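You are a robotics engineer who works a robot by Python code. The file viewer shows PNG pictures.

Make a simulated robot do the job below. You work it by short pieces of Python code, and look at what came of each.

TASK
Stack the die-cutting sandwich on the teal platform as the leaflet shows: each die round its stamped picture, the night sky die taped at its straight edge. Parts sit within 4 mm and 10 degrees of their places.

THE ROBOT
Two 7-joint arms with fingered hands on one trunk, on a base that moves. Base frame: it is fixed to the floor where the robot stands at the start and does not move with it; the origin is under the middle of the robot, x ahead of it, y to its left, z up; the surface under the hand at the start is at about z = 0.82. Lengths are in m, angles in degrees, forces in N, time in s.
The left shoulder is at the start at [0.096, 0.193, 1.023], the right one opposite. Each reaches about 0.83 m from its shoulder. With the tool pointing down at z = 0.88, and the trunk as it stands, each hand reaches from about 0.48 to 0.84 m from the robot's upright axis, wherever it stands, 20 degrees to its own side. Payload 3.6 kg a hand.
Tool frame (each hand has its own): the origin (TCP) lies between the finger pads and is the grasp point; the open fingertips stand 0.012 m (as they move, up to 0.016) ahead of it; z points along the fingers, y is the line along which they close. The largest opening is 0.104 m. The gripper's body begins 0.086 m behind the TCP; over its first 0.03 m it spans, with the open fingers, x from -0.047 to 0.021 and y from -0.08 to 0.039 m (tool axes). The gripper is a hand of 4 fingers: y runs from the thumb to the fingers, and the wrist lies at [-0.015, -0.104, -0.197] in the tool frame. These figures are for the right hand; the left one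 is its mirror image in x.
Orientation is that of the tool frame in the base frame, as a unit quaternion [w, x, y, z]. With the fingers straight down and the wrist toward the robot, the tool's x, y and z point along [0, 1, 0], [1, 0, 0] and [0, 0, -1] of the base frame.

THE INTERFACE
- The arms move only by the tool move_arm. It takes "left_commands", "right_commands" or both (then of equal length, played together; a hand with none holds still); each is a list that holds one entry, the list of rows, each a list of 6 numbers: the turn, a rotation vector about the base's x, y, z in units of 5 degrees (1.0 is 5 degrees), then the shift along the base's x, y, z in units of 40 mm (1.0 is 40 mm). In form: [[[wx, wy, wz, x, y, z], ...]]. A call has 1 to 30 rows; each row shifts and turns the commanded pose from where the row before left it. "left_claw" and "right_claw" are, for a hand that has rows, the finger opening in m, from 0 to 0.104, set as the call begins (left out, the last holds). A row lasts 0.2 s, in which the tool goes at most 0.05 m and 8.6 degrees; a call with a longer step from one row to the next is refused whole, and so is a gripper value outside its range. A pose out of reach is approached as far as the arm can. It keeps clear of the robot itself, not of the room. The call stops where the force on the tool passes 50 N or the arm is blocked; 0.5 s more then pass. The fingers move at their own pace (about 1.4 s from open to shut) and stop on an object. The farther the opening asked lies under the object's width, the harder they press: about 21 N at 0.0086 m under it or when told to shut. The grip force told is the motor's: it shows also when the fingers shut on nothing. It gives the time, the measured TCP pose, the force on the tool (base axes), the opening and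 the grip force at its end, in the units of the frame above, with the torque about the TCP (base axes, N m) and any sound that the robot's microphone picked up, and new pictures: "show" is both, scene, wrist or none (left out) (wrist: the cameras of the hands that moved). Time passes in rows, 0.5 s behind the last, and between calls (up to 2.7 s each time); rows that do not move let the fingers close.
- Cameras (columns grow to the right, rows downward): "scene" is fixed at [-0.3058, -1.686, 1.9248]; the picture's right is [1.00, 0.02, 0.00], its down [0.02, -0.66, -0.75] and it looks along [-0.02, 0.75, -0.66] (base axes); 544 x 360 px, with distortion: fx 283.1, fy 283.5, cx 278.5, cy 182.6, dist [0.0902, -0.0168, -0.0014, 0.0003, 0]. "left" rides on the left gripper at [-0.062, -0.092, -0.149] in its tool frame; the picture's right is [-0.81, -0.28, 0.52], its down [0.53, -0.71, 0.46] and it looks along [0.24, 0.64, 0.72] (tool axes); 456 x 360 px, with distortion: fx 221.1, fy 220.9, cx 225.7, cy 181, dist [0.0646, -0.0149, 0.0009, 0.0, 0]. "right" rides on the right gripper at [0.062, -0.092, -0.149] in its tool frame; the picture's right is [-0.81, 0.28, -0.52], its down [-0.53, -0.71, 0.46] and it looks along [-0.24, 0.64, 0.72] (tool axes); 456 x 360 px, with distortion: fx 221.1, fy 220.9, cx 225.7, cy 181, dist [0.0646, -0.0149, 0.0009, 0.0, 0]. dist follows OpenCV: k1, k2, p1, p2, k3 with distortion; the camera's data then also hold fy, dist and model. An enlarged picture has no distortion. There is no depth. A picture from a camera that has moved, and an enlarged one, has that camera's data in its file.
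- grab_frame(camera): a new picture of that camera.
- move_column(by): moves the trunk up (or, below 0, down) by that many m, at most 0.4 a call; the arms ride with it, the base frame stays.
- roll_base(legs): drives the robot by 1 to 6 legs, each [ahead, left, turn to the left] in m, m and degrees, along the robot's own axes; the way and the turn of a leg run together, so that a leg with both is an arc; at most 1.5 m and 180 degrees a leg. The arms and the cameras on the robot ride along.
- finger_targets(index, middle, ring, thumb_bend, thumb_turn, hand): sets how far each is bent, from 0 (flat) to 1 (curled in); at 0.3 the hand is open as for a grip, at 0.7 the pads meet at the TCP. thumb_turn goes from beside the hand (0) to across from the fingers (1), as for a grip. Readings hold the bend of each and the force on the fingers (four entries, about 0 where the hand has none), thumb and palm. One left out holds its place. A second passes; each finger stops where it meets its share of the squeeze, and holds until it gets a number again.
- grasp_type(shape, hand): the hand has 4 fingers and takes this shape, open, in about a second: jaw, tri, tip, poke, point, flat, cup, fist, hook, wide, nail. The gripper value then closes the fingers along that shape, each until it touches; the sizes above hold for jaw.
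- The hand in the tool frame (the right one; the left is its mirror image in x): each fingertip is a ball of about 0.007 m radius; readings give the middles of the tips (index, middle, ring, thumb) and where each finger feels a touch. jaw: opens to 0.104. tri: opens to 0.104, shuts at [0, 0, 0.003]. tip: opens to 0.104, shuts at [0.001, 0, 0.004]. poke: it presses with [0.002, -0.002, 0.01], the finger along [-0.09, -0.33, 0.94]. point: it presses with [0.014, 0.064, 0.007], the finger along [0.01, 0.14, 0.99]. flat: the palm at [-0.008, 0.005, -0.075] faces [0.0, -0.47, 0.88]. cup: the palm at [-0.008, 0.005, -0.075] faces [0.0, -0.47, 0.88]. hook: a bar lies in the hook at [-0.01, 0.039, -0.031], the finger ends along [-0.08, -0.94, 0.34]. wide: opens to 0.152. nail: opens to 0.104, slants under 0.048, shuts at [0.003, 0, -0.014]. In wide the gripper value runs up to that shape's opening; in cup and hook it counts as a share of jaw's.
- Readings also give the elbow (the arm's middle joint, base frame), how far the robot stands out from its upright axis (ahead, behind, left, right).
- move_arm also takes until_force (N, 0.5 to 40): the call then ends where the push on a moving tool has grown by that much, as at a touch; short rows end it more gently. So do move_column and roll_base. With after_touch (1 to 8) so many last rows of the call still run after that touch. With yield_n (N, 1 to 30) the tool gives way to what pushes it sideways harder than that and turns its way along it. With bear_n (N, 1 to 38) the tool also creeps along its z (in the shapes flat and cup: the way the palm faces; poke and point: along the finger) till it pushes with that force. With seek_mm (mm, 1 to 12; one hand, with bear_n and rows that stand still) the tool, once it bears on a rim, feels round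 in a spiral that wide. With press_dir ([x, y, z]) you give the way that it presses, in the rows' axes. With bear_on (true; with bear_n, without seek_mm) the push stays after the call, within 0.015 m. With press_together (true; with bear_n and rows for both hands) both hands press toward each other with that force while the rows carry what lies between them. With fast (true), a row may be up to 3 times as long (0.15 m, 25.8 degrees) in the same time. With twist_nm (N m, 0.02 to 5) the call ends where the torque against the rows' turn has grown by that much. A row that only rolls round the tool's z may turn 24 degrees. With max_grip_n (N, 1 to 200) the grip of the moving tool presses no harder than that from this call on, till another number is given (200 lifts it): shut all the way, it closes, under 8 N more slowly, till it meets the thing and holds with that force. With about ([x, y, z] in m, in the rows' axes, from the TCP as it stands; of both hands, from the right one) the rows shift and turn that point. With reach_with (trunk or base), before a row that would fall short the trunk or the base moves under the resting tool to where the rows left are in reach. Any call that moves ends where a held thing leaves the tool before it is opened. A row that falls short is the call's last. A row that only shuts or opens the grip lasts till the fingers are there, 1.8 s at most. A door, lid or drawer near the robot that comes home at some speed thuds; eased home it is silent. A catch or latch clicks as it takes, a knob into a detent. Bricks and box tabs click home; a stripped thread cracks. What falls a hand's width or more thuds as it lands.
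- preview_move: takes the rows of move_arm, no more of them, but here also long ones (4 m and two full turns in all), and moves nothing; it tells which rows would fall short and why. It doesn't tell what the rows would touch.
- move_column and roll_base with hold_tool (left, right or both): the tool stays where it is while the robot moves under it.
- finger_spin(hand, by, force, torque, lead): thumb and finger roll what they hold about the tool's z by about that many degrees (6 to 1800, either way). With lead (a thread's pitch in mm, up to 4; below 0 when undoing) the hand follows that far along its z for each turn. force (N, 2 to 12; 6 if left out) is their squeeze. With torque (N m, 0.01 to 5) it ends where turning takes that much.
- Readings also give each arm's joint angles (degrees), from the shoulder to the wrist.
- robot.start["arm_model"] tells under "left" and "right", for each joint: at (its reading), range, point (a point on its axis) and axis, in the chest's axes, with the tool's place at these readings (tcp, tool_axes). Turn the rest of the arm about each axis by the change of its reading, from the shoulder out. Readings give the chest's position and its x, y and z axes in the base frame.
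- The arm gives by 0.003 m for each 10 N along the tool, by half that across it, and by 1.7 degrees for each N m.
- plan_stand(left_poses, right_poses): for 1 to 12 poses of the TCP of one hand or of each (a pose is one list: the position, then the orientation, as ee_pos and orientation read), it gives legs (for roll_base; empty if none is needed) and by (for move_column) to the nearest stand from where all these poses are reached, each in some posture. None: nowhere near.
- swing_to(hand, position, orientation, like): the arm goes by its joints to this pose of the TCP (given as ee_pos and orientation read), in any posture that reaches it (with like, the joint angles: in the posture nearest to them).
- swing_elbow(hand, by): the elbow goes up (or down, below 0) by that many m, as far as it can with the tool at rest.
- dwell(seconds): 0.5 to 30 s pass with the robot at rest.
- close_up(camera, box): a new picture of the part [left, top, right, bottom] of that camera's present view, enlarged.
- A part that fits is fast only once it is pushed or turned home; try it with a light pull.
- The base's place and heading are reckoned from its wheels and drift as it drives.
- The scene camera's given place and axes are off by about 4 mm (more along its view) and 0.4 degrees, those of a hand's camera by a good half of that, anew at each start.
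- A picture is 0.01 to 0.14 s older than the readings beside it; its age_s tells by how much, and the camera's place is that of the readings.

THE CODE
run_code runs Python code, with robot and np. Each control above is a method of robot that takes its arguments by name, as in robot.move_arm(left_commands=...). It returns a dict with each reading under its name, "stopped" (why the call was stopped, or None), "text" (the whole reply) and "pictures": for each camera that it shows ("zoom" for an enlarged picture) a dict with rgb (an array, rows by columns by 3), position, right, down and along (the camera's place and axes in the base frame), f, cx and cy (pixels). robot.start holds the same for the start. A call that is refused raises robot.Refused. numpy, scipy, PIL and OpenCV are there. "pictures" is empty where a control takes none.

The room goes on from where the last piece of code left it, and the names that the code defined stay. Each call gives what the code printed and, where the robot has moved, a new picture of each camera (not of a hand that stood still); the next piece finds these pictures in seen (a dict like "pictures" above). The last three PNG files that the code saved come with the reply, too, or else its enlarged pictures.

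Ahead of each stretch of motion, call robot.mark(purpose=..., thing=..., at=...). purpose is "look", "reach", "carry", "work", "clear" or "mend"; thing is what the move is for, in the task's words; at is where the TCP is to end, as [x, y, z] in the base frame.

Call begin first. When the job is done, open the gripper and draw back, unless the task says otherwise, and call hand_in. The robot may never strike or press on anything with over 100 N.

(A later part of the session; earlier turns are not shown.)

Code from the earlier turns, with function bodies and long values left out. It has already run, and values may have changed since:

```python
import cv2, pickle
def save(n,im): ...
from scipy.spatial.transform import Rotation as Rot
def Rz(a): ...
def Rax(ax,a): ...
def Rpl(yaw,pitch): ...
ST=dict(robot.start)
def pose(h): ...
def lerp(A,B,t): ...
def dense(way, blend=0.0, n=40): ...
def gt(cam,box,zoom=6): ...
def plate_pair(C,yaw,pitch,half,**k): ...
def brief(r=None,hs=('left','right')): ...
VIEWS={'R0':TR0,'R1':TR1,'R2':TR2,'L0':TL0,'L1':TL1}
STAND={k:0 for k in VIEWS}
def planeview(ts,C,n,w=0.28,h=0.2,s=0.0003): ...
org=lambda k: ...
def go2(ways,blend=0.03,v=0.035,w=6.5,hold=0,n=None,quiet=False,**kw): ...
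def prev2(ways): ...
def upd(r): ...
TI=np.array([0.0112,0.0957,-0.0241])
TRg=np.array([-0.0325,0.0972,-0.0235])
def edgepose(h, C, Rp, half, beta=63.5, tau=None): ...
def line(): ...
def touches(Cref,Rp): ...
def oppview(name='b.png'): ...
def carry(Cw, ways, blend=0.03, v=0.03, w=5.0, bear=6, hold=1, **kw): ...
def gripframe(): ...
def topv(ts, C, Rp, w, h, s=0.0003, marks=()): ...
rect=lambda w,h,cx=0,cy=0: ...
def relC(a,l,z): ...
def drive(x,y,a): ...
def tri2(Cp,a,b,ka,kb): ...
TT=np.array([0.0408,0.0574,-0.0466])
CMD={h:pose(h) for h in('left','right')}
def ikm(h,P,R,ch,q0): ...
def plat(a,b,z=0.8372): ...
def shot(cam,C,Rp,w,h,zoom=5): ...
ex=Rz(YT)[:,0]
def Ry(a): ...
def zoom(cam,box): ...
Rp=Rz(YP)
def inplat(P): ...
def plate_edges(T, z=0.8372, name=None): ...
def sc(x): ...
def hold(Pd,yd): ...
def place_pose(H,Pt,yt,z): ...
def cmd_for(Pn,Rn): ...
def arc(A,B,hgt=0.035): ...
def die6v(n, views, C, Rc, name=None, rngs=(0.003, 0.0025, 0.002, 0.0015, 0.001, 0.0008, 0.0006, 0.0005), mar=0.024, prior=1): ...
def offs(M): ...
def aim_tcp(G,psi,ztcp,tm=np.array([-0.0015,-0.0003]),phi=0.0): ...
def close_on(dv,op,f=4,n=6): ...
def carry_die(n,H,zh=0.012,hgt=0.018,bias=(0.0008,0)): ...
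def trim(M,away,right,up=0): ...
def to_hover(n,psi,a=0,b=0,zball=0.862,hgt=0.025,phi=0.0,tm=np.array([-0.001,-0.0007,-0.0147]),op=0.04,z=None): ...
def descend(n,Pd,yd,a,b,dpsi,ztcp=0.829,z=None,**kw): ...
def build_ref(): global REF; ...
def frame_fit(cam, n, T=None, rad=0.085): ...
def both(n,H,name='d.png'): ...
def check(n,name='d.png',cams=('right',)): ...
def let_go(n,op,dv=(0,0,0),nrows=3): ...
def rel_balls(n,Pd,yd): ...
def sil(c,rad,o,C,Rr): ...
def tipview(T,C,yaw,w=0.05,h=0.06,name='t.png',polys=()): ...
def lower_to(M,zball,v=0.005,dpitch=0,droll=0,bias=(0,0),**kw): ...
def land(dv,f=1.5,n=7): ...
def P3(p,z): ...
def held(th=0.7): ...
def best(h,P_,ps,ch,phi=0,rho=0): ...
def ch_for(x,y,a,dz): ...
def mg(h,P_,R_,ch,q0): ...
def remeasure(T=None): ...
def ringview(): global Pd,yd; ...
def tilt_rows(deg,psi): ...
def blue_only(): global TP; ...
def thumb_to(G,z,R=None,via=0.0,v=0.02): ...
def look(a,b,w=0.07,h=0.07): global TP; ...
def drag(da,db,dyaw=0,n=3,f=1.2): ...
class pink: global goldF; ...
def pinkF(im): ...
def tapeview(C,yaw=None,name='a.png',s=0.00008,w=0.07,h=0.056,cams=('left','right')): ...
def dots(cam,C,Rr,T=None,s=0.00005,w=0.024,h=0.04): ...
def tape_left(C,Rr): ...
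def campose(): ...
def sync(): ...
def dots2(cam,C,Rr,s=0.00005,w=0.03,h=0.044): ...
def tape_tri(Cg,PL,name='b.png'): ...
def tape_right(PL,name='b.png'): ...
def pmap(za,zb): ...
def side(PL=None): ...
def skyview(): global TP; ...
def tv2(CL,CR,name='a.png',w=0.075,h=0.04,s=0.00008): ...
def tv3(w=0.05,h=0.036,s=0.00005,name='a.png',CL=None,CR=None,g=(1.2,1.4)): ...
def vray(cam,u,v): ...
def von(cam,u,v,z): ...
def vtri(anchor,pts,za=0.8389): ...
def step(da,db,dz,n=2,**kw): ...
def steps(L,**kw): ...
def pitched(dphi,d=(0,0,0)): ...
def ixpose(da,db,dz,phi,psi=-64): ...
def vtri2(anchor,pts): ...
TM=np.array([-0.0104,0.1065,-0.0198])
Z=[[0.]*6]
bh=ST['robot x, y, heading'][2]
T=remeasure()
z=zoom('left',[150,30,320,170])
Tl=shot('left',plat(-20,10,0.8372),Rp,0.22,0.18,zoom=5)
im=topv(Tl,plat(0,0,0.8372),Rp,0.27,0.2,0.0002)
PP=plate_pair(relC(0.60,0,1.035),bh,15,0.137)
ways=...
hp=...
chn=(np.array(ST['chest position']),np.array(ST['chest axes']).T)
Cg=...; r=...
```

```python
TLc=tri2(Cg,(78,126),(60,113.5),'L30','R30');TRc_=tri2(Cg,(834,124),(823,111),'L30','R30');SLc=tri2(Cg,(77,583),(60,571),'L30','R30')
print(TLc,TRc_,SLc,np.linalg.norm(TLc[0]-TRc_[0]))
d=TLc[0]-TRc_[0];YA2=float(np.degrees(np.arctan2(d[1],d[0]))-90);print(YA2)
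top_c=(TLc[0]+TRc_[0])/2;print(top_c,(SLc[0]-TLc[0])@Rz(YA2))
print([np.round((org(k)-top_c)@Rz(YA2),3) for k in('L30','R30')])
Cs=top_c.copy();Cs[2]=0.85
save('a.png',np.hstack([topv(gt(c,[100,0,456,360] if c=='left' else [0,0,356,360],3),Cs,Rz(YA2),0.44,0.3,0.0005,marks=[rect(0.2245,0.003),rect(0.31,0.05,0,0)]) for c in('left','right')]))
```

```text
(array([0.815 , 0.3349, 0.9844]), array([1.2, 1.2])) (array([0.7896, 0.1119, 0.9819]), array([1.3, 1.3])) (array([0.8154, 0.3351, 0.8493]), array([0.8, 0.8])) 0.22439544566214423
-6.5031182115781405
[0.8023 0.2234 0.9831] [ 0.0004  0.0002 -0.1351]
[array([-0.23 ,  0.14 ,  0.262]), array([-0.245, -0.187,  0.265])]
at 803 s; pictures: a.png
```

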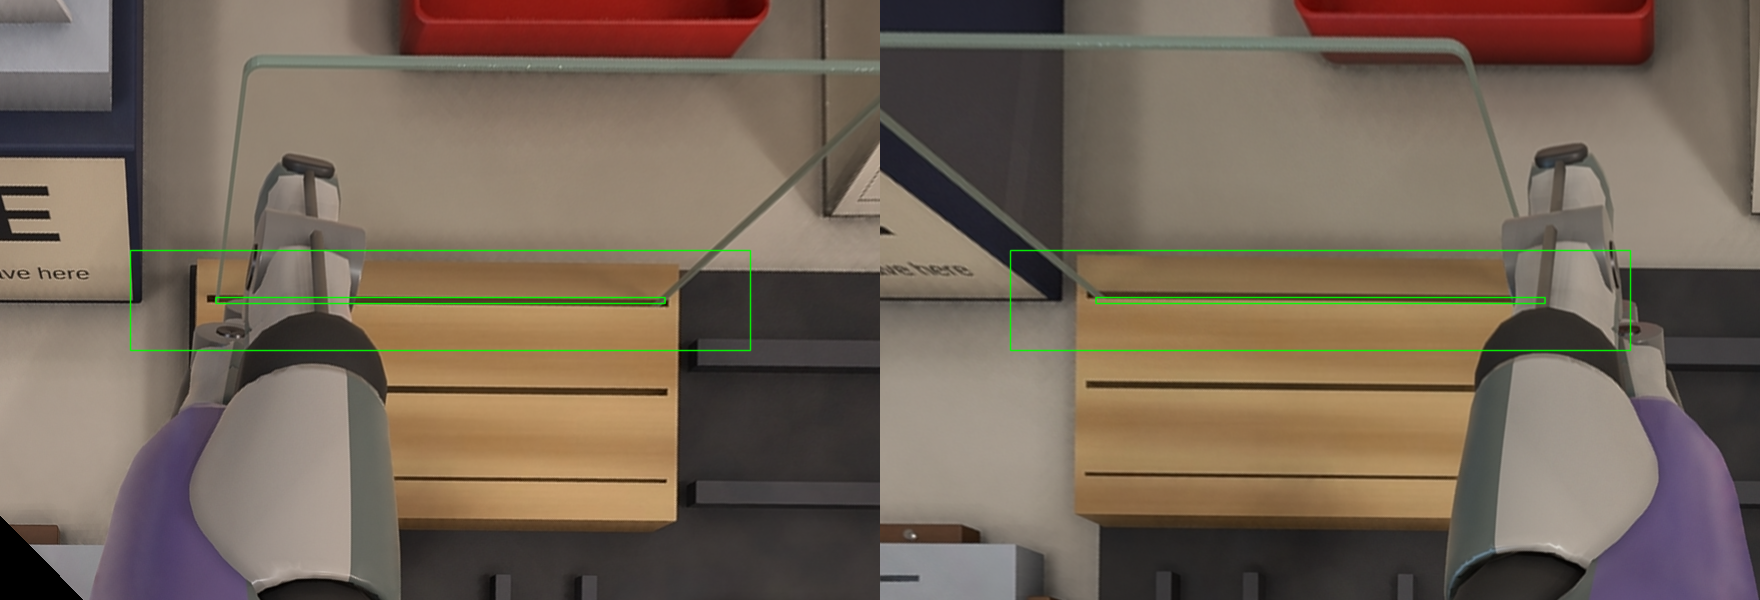

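```python
YA2=-7.3;ex2=Rz(YA2)[:,0]
CG=top_c+ex2*0.012;CG[2]=top_c[2]-0.071;print(CG)
ways=[plate_pair(CG-ex2*0.04+[0,0,0.010],YA2,0,0.132),plate_pair(CG-ex2*0.002,YA2,0,0.129),plate_pair(CG,YA2,0,0.1215)]
r=prev2(ways);assert 'every row' in r['text']
robot.mark(purpose='reach',thing='clear plate',at=np.round(ways[-1]['left'][0],3).tolist())
r=go2(ways,blend=0.012,v=0.025);line()
touches(top_c,Rz(YA2))
oppview('a.png')
if not r['stopped']:
    r=upd(robot.move_arm(left_commands=[Z*7],right_commands=[Z*7],bear_n=6,press_together=True,about=(CG-pose('right')[0]).tolist()));print(r['stopped']);line();touches(top_c,Rz(YA2))
    oppview()
```

```text
[0.8142 0.2219 0.9121]
every row is in reach
left rows 10 err mm [ 1.4 -0.2  0.8] deg [-0.03 -0.22  0.  ]
right rows 10 err mm [ 1.6 -0.3 -0.2] deg [ 0.02 -0.2  -0.1 ]
805.1 | l y286.7 F[-0.4, -0.3, -0.3] i(-12.7,96.0,-24.7) 0.0N m(11.0,105.6,-20.2) 0.0N r0.0 | r y174.0 F[-0.4, -0.1, -0.1] i(11.8,96.1,-23.8) 0.0N m(-11.3,106.5,-18.5) 0.0N r0.0 
left tips [[14.4, 121.7, -56.5], [10.4, 121.9, -82.2], [-7.8, 120.9, -95.2]] touch []
right tips [[14.4, -121.1, -58.6], [11.7, -121.0, -84.4], [-7.8, -122.4, -97.2]] touch []
None
807.0 | l y276.4 F[0.5, 5.6, -0.2] i(-11.0,98.1,-25.7) 3.5N m(11.0,106.7,-21.6) 2.4N r0.0 | r y183.1 F[0.1, -4.8, -0.4] i(11.7,96.5,-26.3) 2.1N m(-10.6,107.4,-21.6) 2.9N r0.0 
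left tips [[13.6, 114.6, -60.0], [9.6, 114.9, -83.6], [-8.9, 111.9, -96.4]] touch [[-0.7, 111.8, -50.9], [1.7, 111.3, -80.1], None, [-0.6, 111.7, -6.9]]
right tips [[12.7, -115.3, -57.7], [10.5, -116.2, -82.9], [-9.0, -114.4, -96.6]] touch [[3.6, -113.6, -53.7], [5.1, -112.9, -79.0], None, None]
at 807 s; pictures: scene, right, left, a.png, b.png
```

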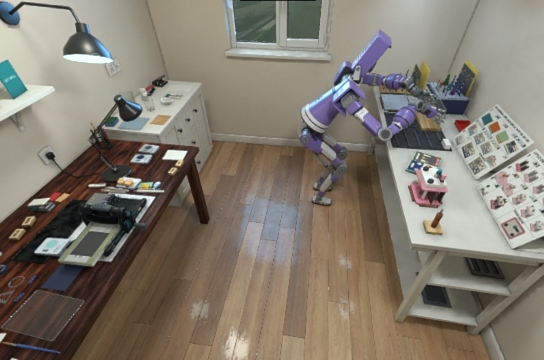

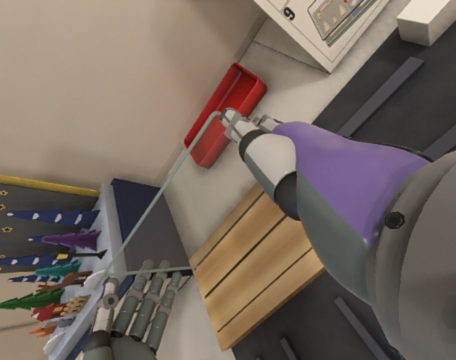

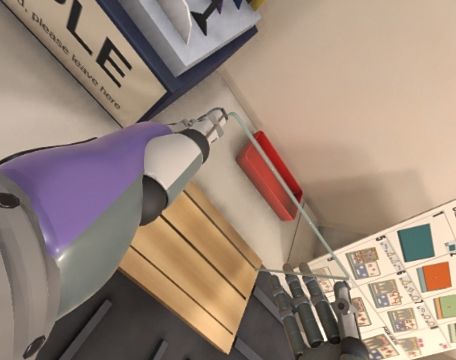

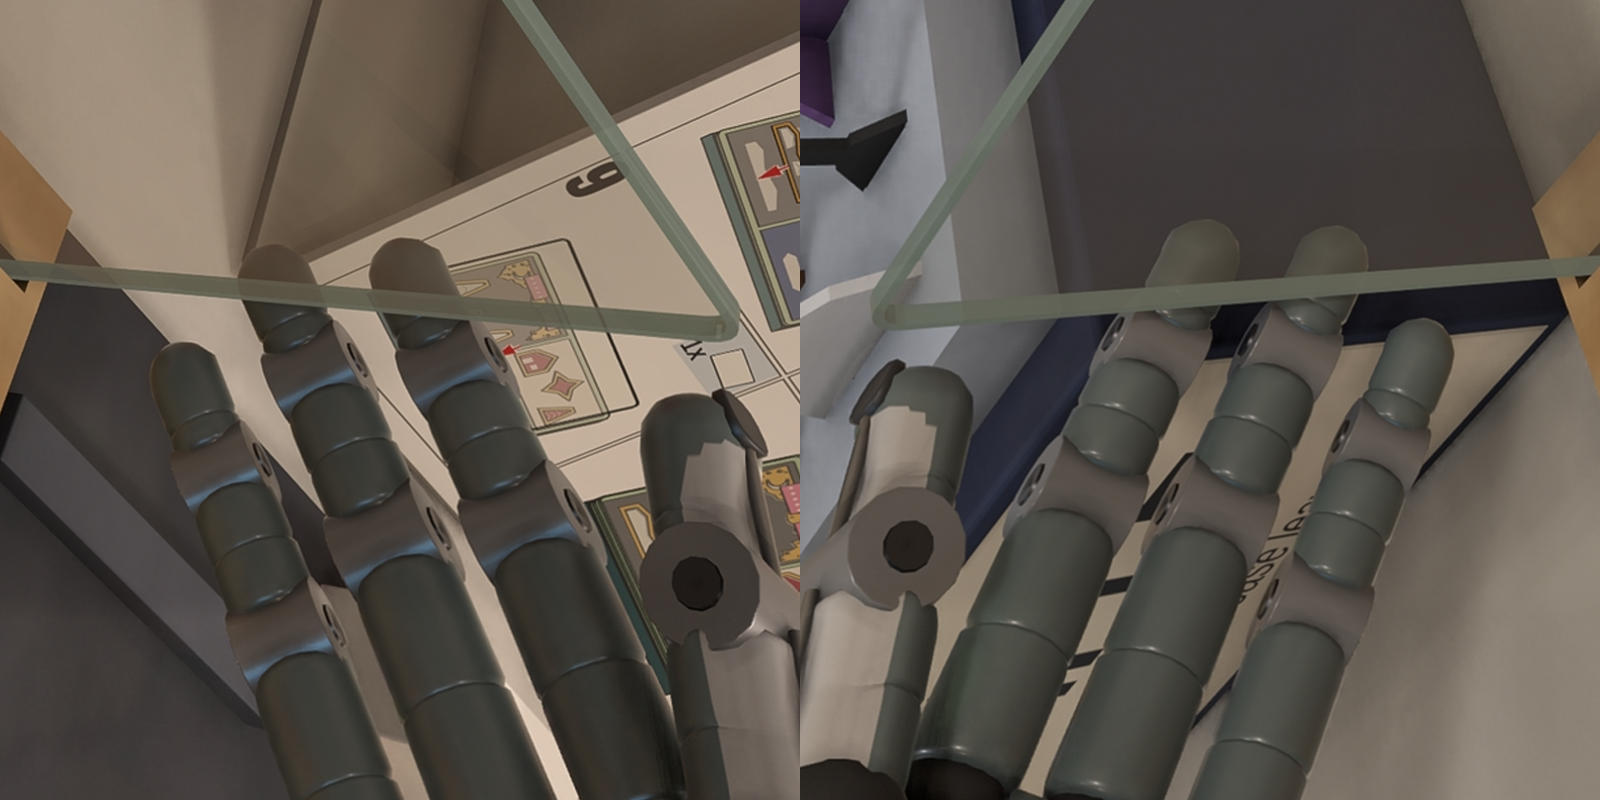

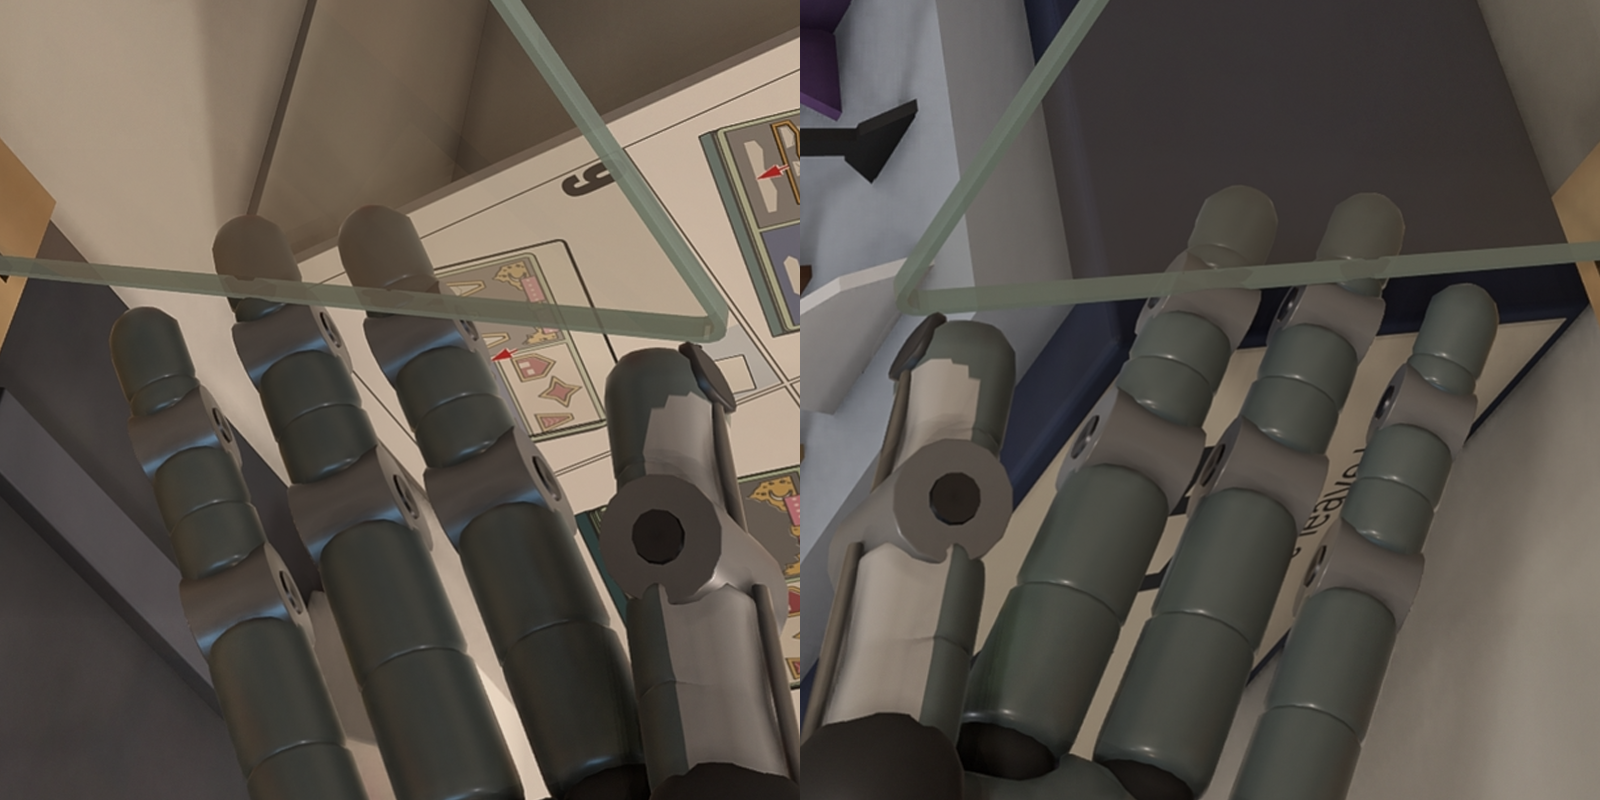

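```python
print(ST['left_finger forces'],ST['right_finger forces'])
CMD={h:pose(h) for h in('left','right')}
G=gripframe();Cend=relC(0.51,0,0.895);print(G[0],Cend)
ways=[(G[0]+[0,0,0.04],G[1]),(G[0]-ex2*0.065+[0,0,0.048],Rpl(YA2,12)),((G[0]+Cend)/2-ex2*0.02+[0,0,0.035],Rpl(YA2,48)),(Cend,Rpl(YA2,85))]
r=prev2([{h:edgepose(h,c,R,G[2]) for h in CMD} for c,R in ways]);assert 'every row' in r['text']
robot.mark(purpose='carry',thing='clear plate',at=np.round(plate_pair(Cend,YA2,85,G[2])['left'][0],3).tolist())
r=carry(G[:2],ways[:1],v=0.012,bear=6.5,hold=0)
G=gripframe();touches(G[0],G[1]);print(G[0],G[2],ST['left_finger forces'],ST['right_finger forces'])
oppview()
```

```text
[3.5, 2.4, 0.0, 0.1, 0.4, 0.1] [2.1, 2.9, 0.0, 0.0, 0.1, 0.1]
[0.8148 0.2213 0.9122] [0.5863 0.2211 0.895 ]
every row is in reach
rows 6
808.7 | l y276.5 F[0.6, 4.1, -0.9] i(-12.8,99.4,-29.3) 0.0N m(10.3,109.0,-23.5) 4.0N r0.4 | r y183.3 F[-0.1, -5.0, -0.8] i(12.3,93.3,-22.2) 1.0N m(-10.3,105.0,-18.5) 3.3N r0.0 
left tips [[1.5, 118.6, 12.5], [-1.6, 117.9, -12.9], [-22.0, 113.5, -26.2]] touch [None, [-11.4, 116.6, -9.0], [-15.1, 115.2, -27.4], None]
right tips [[-0.3, -109.5, 14.4], [-2.6, -111.6, -11.2], [-21.6, -113.6, -25.5]] touch [[-9.9, -108.5, 18.5], [-9.7, -109.4, -6.7], None, None]
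[0.8144 0.2214 0.9528] 0.11290376121221331 [0.0, 4.0, 0.4, 0.0, 0.2, 0.0] [1.0, 3.3, 0.0, 0.0, 0.0, 0.1]
at 809 s; pictures: scene, right, left, b.png
```

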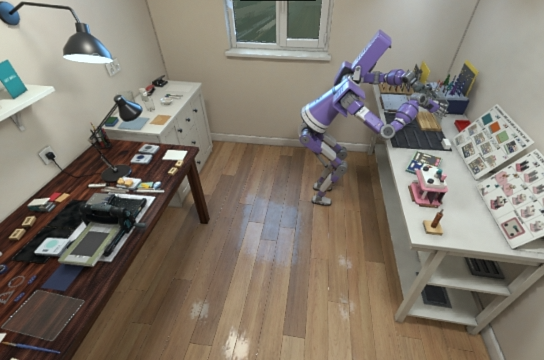

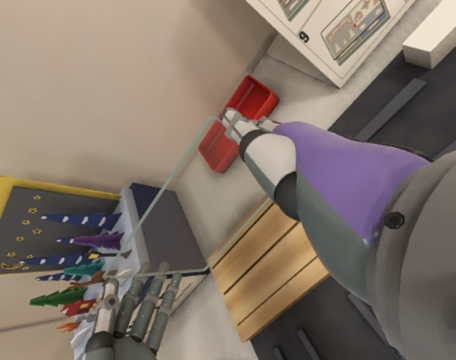

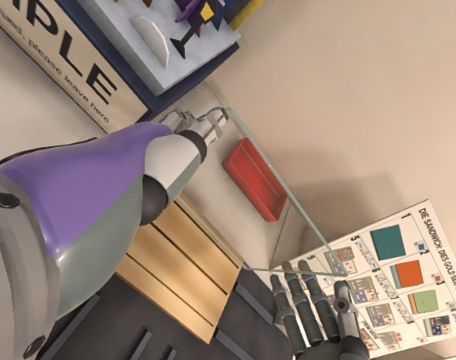

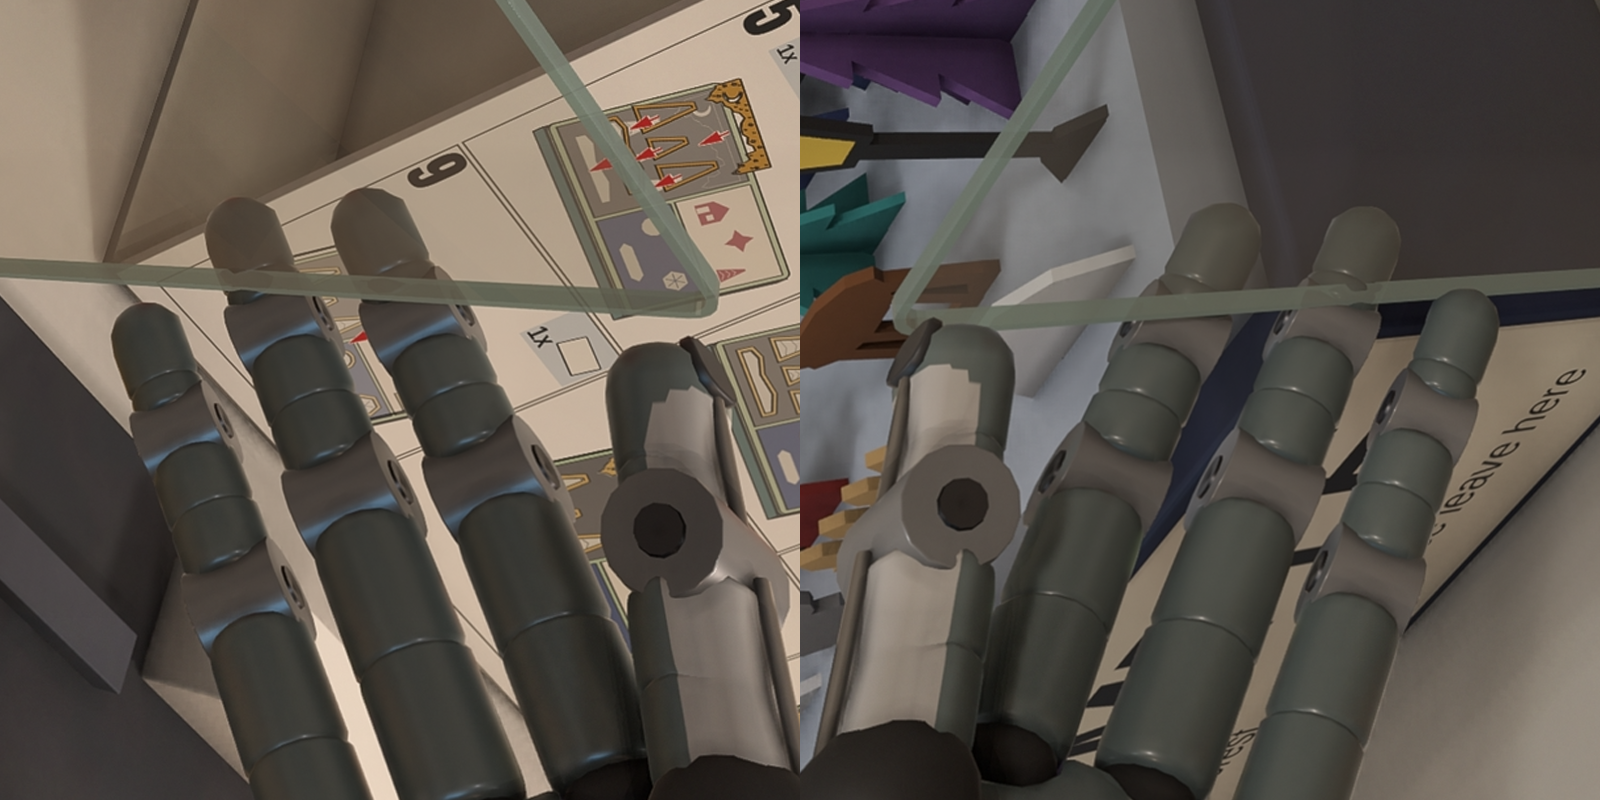

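```python
for k in range(2):
    r=upd(robot.dwell(seconds=0.5));line()
G=gripframe();touches(G[0],G[1]);print(G[0],G[2],ST['left_finger forces'],ST['right_finger forces'],ST['left_bend'],ST['right_bend'])
VIEWS['L31']=gt('left',[150,80,400,330],4);VIEWS['R31']=gt('right',[60,80,310,330],4);STAND['L31']=STAND['R31']=9
Cg=top_c+[0,0,0.04-0.076]
save('b.png',np.hstack([planeview(VIEWS[k],Cg,ex2,h=0.2,s=0.0003) for k in('L31','R31')]))
```

```text
809.3 | l y277.4 F[0.3, 7.1, -0.5] i(-12.3,99.5,-27.9) 1.7N m(10.4,108.0,-22.2) 4.6N r0.0 | r y182.6 F[0.5, -6.2, 0.1] i(12.1,95.0,-22.8) 0.0N m(-11.8,105.5,-17.6) 6.5N r0.0 
809.8 | l y277.9 F[-0.2, 7.6, -1.4] i(-11.9,96.0,-24.6) 2.2N m(11.0,105.4,-18.7) 4.6N r0.5 | r y182.1 F[0.1, -6.4, 0.6] i(12.0,96.3,-24.5) 5.6N m(-10.2,103.4,-18.4) 1.8N r0.1 
left tips [[-0.4, 114.6, 12.9], [-3.6, 113.7, -12.4], [-23.2, 114.2, -25.4]] touch [[-12.6, 112.7, 20.4], [-13.3, 113.4, -6.5], [-17.8, 112.9, -26.5], None]
right tips [[1.6, -114.6, 12.6], [-2.9, -112.5, -11.0], [-20.8, -115.3, -26.2]] touch [[-11.9, -109.8, 21.2], [-10.1, -110.9, -9.1], None, None]
[0.8147 0.2214 0.9522] 0.11461033783941663 [2.2, 4.6, 0.5, 0.0, 0.0, 0.1] [5.6, 1.8, 0.1, 0.0, 0.1, 0.0] [0.0, 0.0, 0.0, 0.32, 0.0] [0.0, 0.01, 0.0, 0.32, 0.0]
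at 810 s; pictures: scene, right, left, b.png
```

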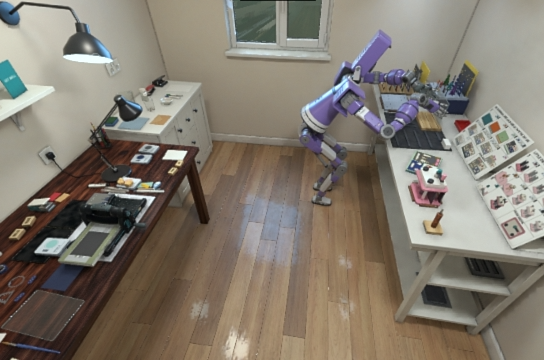

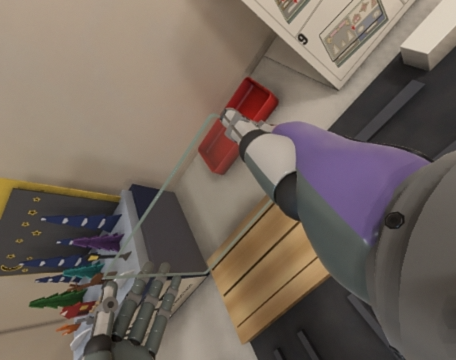

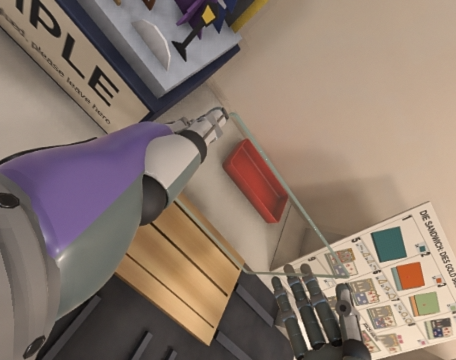

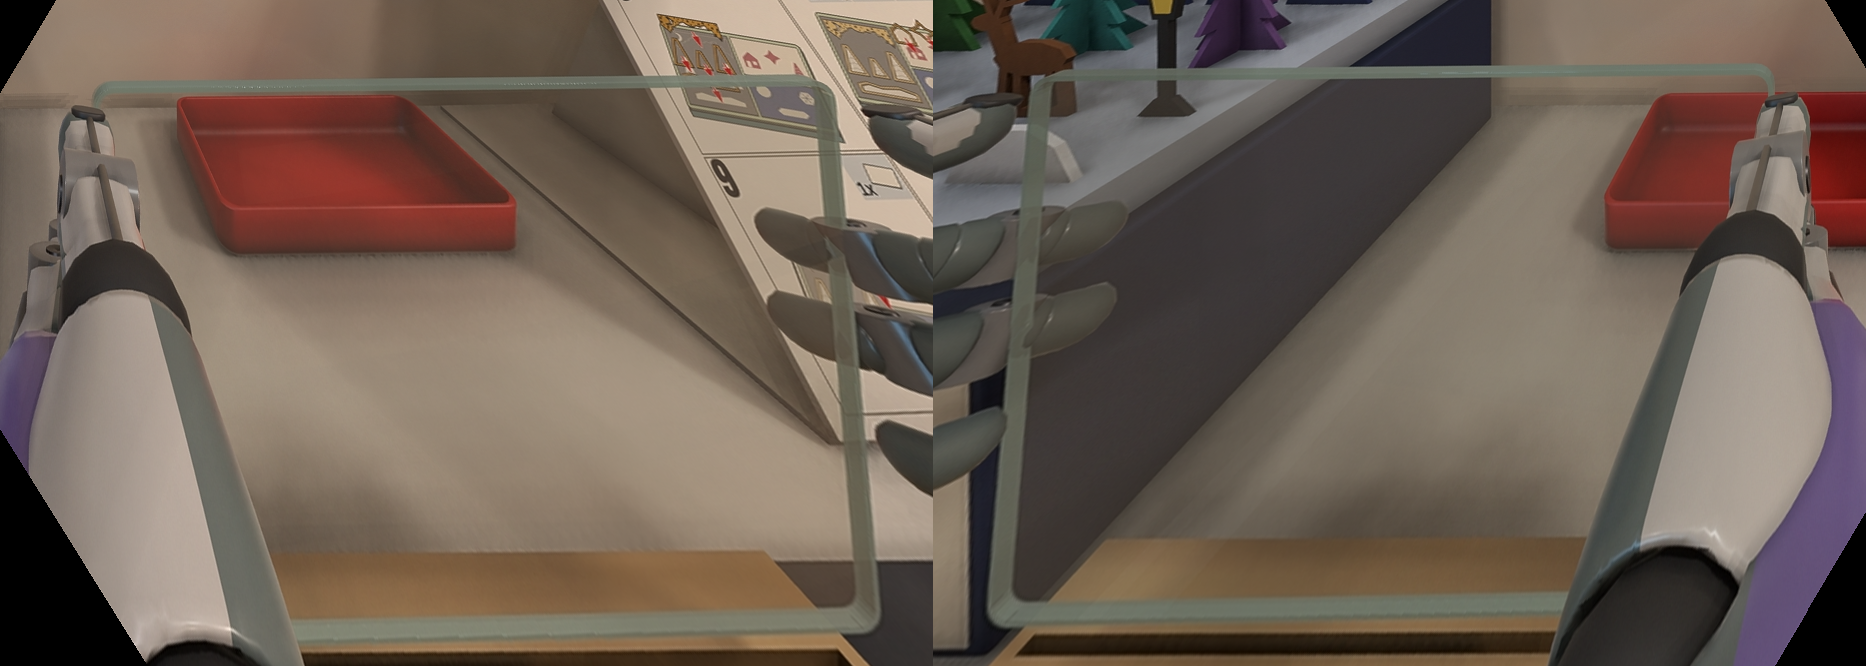

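```python
CMD={h:pose(h) for h in('left','right')}
G=gripframe()
ways=[(G[0]-ex2*0.065+[0,0,0.010],Rpl(YA2,12)),((G[0]+Cend)/2-ex2*0.02+[0,0,0.018],Rpl(YA2,48)),(Cend,Rpl(YA2,85))]
robot.mark(purpose='carry',thing='clear plate',at=np.round(plate_pair(Cend,YA2,85,G[2])['left'][0],3).tolist())
r=carry(G[:2],ways,blend=0.02,v=0.02,w=4.6,bear=6.5)
G=gripframe();touches(G[0],G[1]);print(G[0],Rot.from_matrix(G[1]@Rax([0,1,0],-90)).as_euler('ZYX',degrees=True),G[2]);brief()
oppview()
```

```text
rows 22
814.9 | l y264.2 F[0.8, 5.3, -0.2] i(-11.3,96.6,-24.9) 0.0N m(11.3,105.0,-16.9) 1.4N r0.7 | r y167.1 F[-1.8, -4.3, -0.7] i(12.4,97.9,-26.2) 2.6N m(-9.6,104.7,-20.8) 3.1N r0.0 
left tips [[1.2, 115.3, 12.2], [-1.7, 111.9, -12.8], [-20.9, 115.0, -24.6]] touch [None, [-13.3, 110.4, -6.5], [-16.2, 111.7, -26.0], [-13.6, 110.6, 66.4]]
right tips [[0.7, -117.0, 12.5], [-4.2, -115.2, -10.5], [-22.5, -115.2, -26.2]] touch [[-12.9, -115.1, 21.3], [-12.0, -115.0, -7.1], None, [-13.3, -116.2, 65.7]]
[0.5832 0.2203 0.8945] [-7.19   -5.1095 -0.0332] 0.11464710562797745
left pos [0.6264, 0.2642, 0.9654] F [0.8, 5.3, -0.2] open 0.0962 grip 0.0 ff [0.0, 1.4, 0.7, 0.0, 3.5, 0.0] 
   q [115.1, 26.1, -57.5, 67.5, 110.3, -112.4, 148.1] elbow [0.4944, 0.5471, 1.0362]
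right pos [0.614, 0.1671, 0.9669] F [-1.8, -4.3, -0.7] open 0.0 grip 0.0 ff [2.6, 3.1, 0.0, 0.0, 0.4, 0.0] 
   q [112.8, 23.9, -51.6, 65.7, 105.9, -116.8, 147.4] elbow [0.4135, -0.0552, 1.0273]
clock 814.9 base [0.0809, 0.2893, -7.7] chest [0.1516, 0.2812, 1.0785]
at 815 s; pictures: scene, right, left, b.png
```

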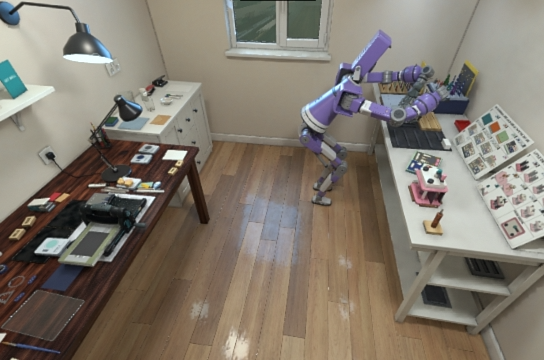

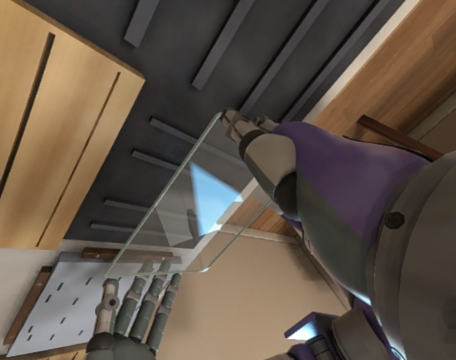

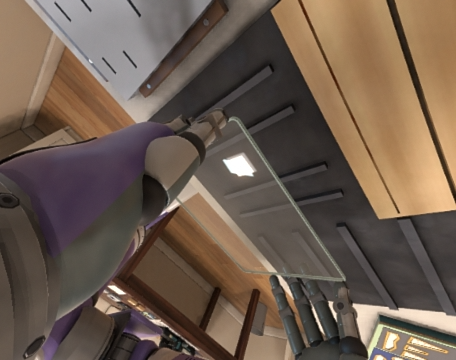

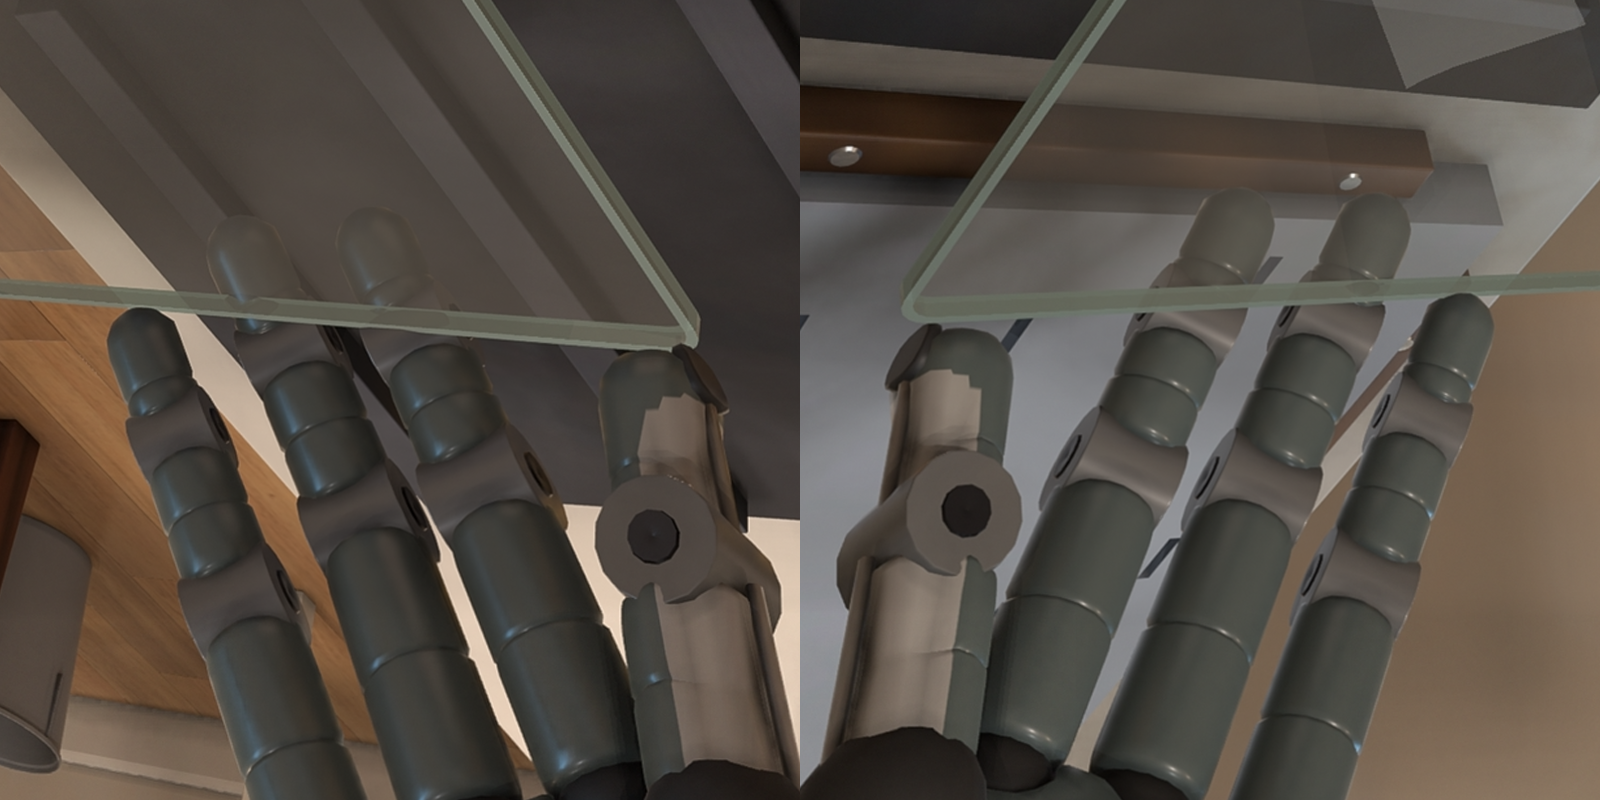

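```python
bx,by,bh=ST['robot x, y, heading']
chn=(np.array(ST['chest position']),np.array(ST['chest axes']).T)
def chest_dz(dz):
    t=dz/0.15;return chn[0]+Rz(bh)@np.array([-0.0295*t,0,0.143*t]),Rz(bh)@Ry(-10.4*t)@Rz(-bh)@chn[1]
for dz in (0,0.05,0.1,0.15):
    out=[]
    for ah in (0.47,0.50,0.53,0.56):
        W=plate_pair(relC(ah,0,0.843),bh,90,0.122);ms=[]
        q,e,m,pts=ikm('right',*W['right'],chest_dz(dz),ST['right_joint angles']);out.append((ah,round(e*1000),int(m.min()),int(m.argmin())+1,int(q[3])))
    print(dz,out)
for p,z in ((90,0.87),(90,0.843),(93,0.843)):
    prev2([plate_pair(relC(0.508,0,z),bh,p,0.118)])
VIEWS['L32']=gt('left',[160,80,400,320],4);VIEWS['R32']=gt('right',[60,80,300,320],4);STAND['L32']=STAND['R32']=9
Cpl=G[0]+G[1]@[-0.0155,0,-0.005];Rflat=np.stack([G[1][:,2],G[1][:,1],-G[1][:,0]],1)
save('a.png',np.hstack([topv(VIEWS[k],Cpl,Rflat,0.27,0.2,marks=[rect(0.2245,0.1525)]) for k in('L32','R32')]))
```

```text
0 [(0.47, 0, 13, 6, 74), (0.5, 0, 8, 6, 62), (0.53, 0, 3, 6, 47), (0.56, 30, 0, 6, 15)]
0.05 [(0.47, 0, 14, 6, 70), (0.5, 0, 9, 6, 57), (0.53, 0, 3, 6, 40), (0.56, 12, 0, 6, 20)]
0.1 [(0.47, 0, 15, 6, 64), (0.5, 0, 10, 6, 50), (0.53, 0, 3, 6, 25), (0.56, 28, 4, 6, 23)]
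0.15 [(0.47, 0, 15, 6, 55), (0.5, 0, 9, 6, 37), (0.53, 14, 4, 4, 6), (0.56, 45, 0, 4, 2)]
left hand would fall short: row 1 (row 1: joint 5, 6 at its end (1 is at the shoulder); short by 0.07 m and 50.0 degrees; the last pose is in reach with the trunk moved by -0.05 m; with reach_with the robot looks for a place from which the rows are in reach)
right hand would fall short: row 1 (row 1: joint 5, 6 at its end (1 is at the shoulder); short by 0.081 m and 55.0 degrees; the last pose is in reach with the trunk moved by -0.1 m; with reach_with the robot looks for a place from which the rows are in reach)
left hand would fall short: row 1 (row 1: joint 5, 6 at its end (1 is at the shoulder); short by 0.077 m and 49.0 degrees; the last pose is in reach with the trunk moved by -0.05 m; with reach_with the robot looks for a place from which the rows are in reach)
right hand would fall short: row 1 (row 1: joint 5, 6 at its end (1 is at the shoulder); short by 0.09 m and 55.0 degrees; the last pose is in reach with the trunk moved by -0.1 m; with reach_with the robot looks for a place from which the rows are in reach)
left hand would fall short: row 1 (row 1: joint 5, 6 at its end (1 is at the shoulder); short by 0.084 m and 55.0 degrees; the last pose is in reach with the trunk moved by -0.1 m; with reach_with the robot looks for a place from which the rows are in reach)
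right hand would fall short: row 1 (row 1: joint 5, 6 at its end (1 is at the shoulder); short by 0.093 m and 59.0 degrees; the last pose is in reach with the trunk moved by -0.1 m; with reach_with the robot looks for a place from which the rows are in reach)
at 815 s; pictures: scene, a.png
```

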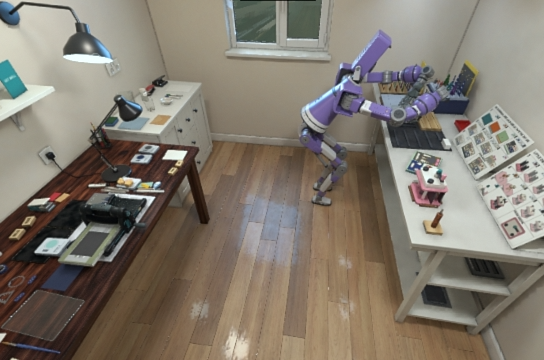

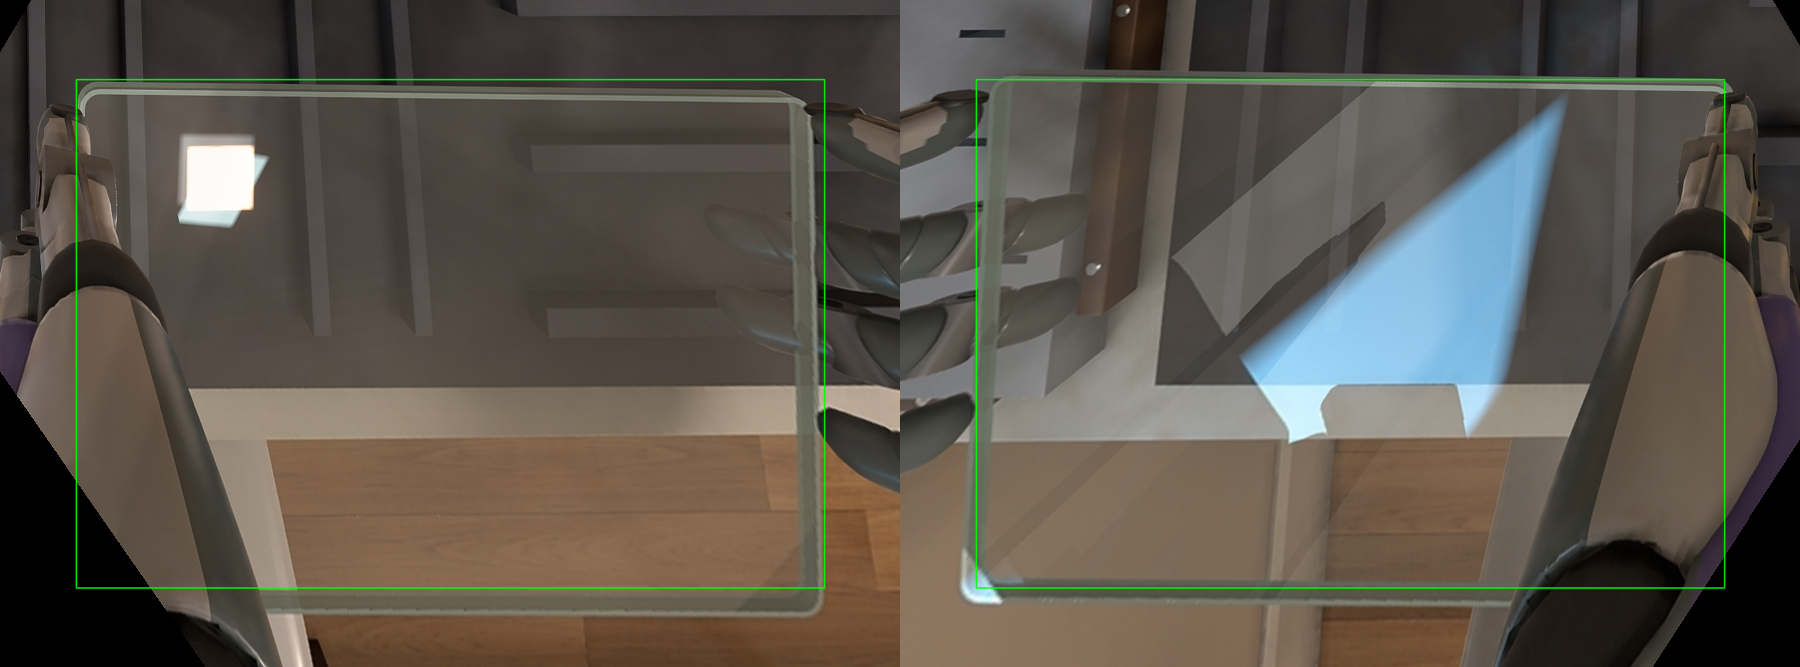

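```python
CMD={h:pose(h) for h in('left','right')}
r=prev2([plate_pair(relC(0.495,0,0.87),bh,88,0.115),plate_pair(relC(0.495,0,0.843),bh,88,0.122)])
robot.mark(purpose='carry',thing='clear plate',at=[0.635,-0.26,0.965])
r=drive(0.158,-0.002,-32.5);line()
G=gripframe();touches(G[0],G[1]);print(G[0],Rot.from_matrix(G[1]@Rax([0,1,0],-90)).as_euler('ZYX',degrees=True),G[2],ST['left_finger forces'],ST['right_finger forces'])
VIEWS['L33']=gt('left',[160,55,420,330],4);VIEWS['R33']=gt('right',[60,40,300,320],4);STAND['L33']=STAND['R33']=9
Cpl=G[0]+G[1]@[-0.0155,0,-0.007];Rp_=G[1]@Rax([0,1,0],2.0);Rflat=np.stack([Rp_[:,2],Rp_[:,1],-Rp_[:,0]],1)
a=[topv(VIEWS[k],plat(0,0,0.8372),Rp,0.27,0.2,marks=[rect(0.2245,0.1525)]) for k in('L33','R33')]
b=[topv(VIEWS[k],Cpl,Rflat,0.27,0.2,marks=[rect(0.2245,0.1525)]) for k in('L33','R33')]
save('a.png',np.vstack([np.hstack(a),np.hstack(b)]));print(Cpl,inplat(Cpl))
```

```text
every row is in reach
stopped None [0.154, 0.0077, -32.6] 826.8
826.8 | l y-247.7 F[2.8, 5.6, -1.0] i(-10.7,95.8,-25.3) 0.0N m(10.9,105.1,-17.5) 7.1N r0.0 | r y-332.8 F[-3.2, -6.8, -0.8] i(12.2,96.7,-24.5) 3.9N m(-10.6,105.4,-19.7) 3.3N r0.1 
left tips [[-1.2, 116.7, 11.7], [-3.1, 114.0, -12.9], [-22.1, 116.0, -26.7]] touch [None, [-17.1, 110.9, -2.7], None, None]
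right tips [[1.7, -116.4, 13.0], [-2.4, -116.1, -11.5], [-21.0, -116.7, -25.7]] touch [[-11.2, -116.4, 21.5], [-10.9, -115.5, -6.7], None, None]
[ 0.5792 -0.2705  0.8939] [-32.0383  -4.9954   0.1022] 0.11613535174997035 [0.0, 7.1, 0.0, 0.0, 0.0, 0.0] [3.9, 3.3, 0.1, 0.1, 0.0, 0.0]
[ 0.5721 -0.2661  0.9088] [-15.7  -0.8  71.6]
at 827 s; pictures: scene, right, left, a.png
```

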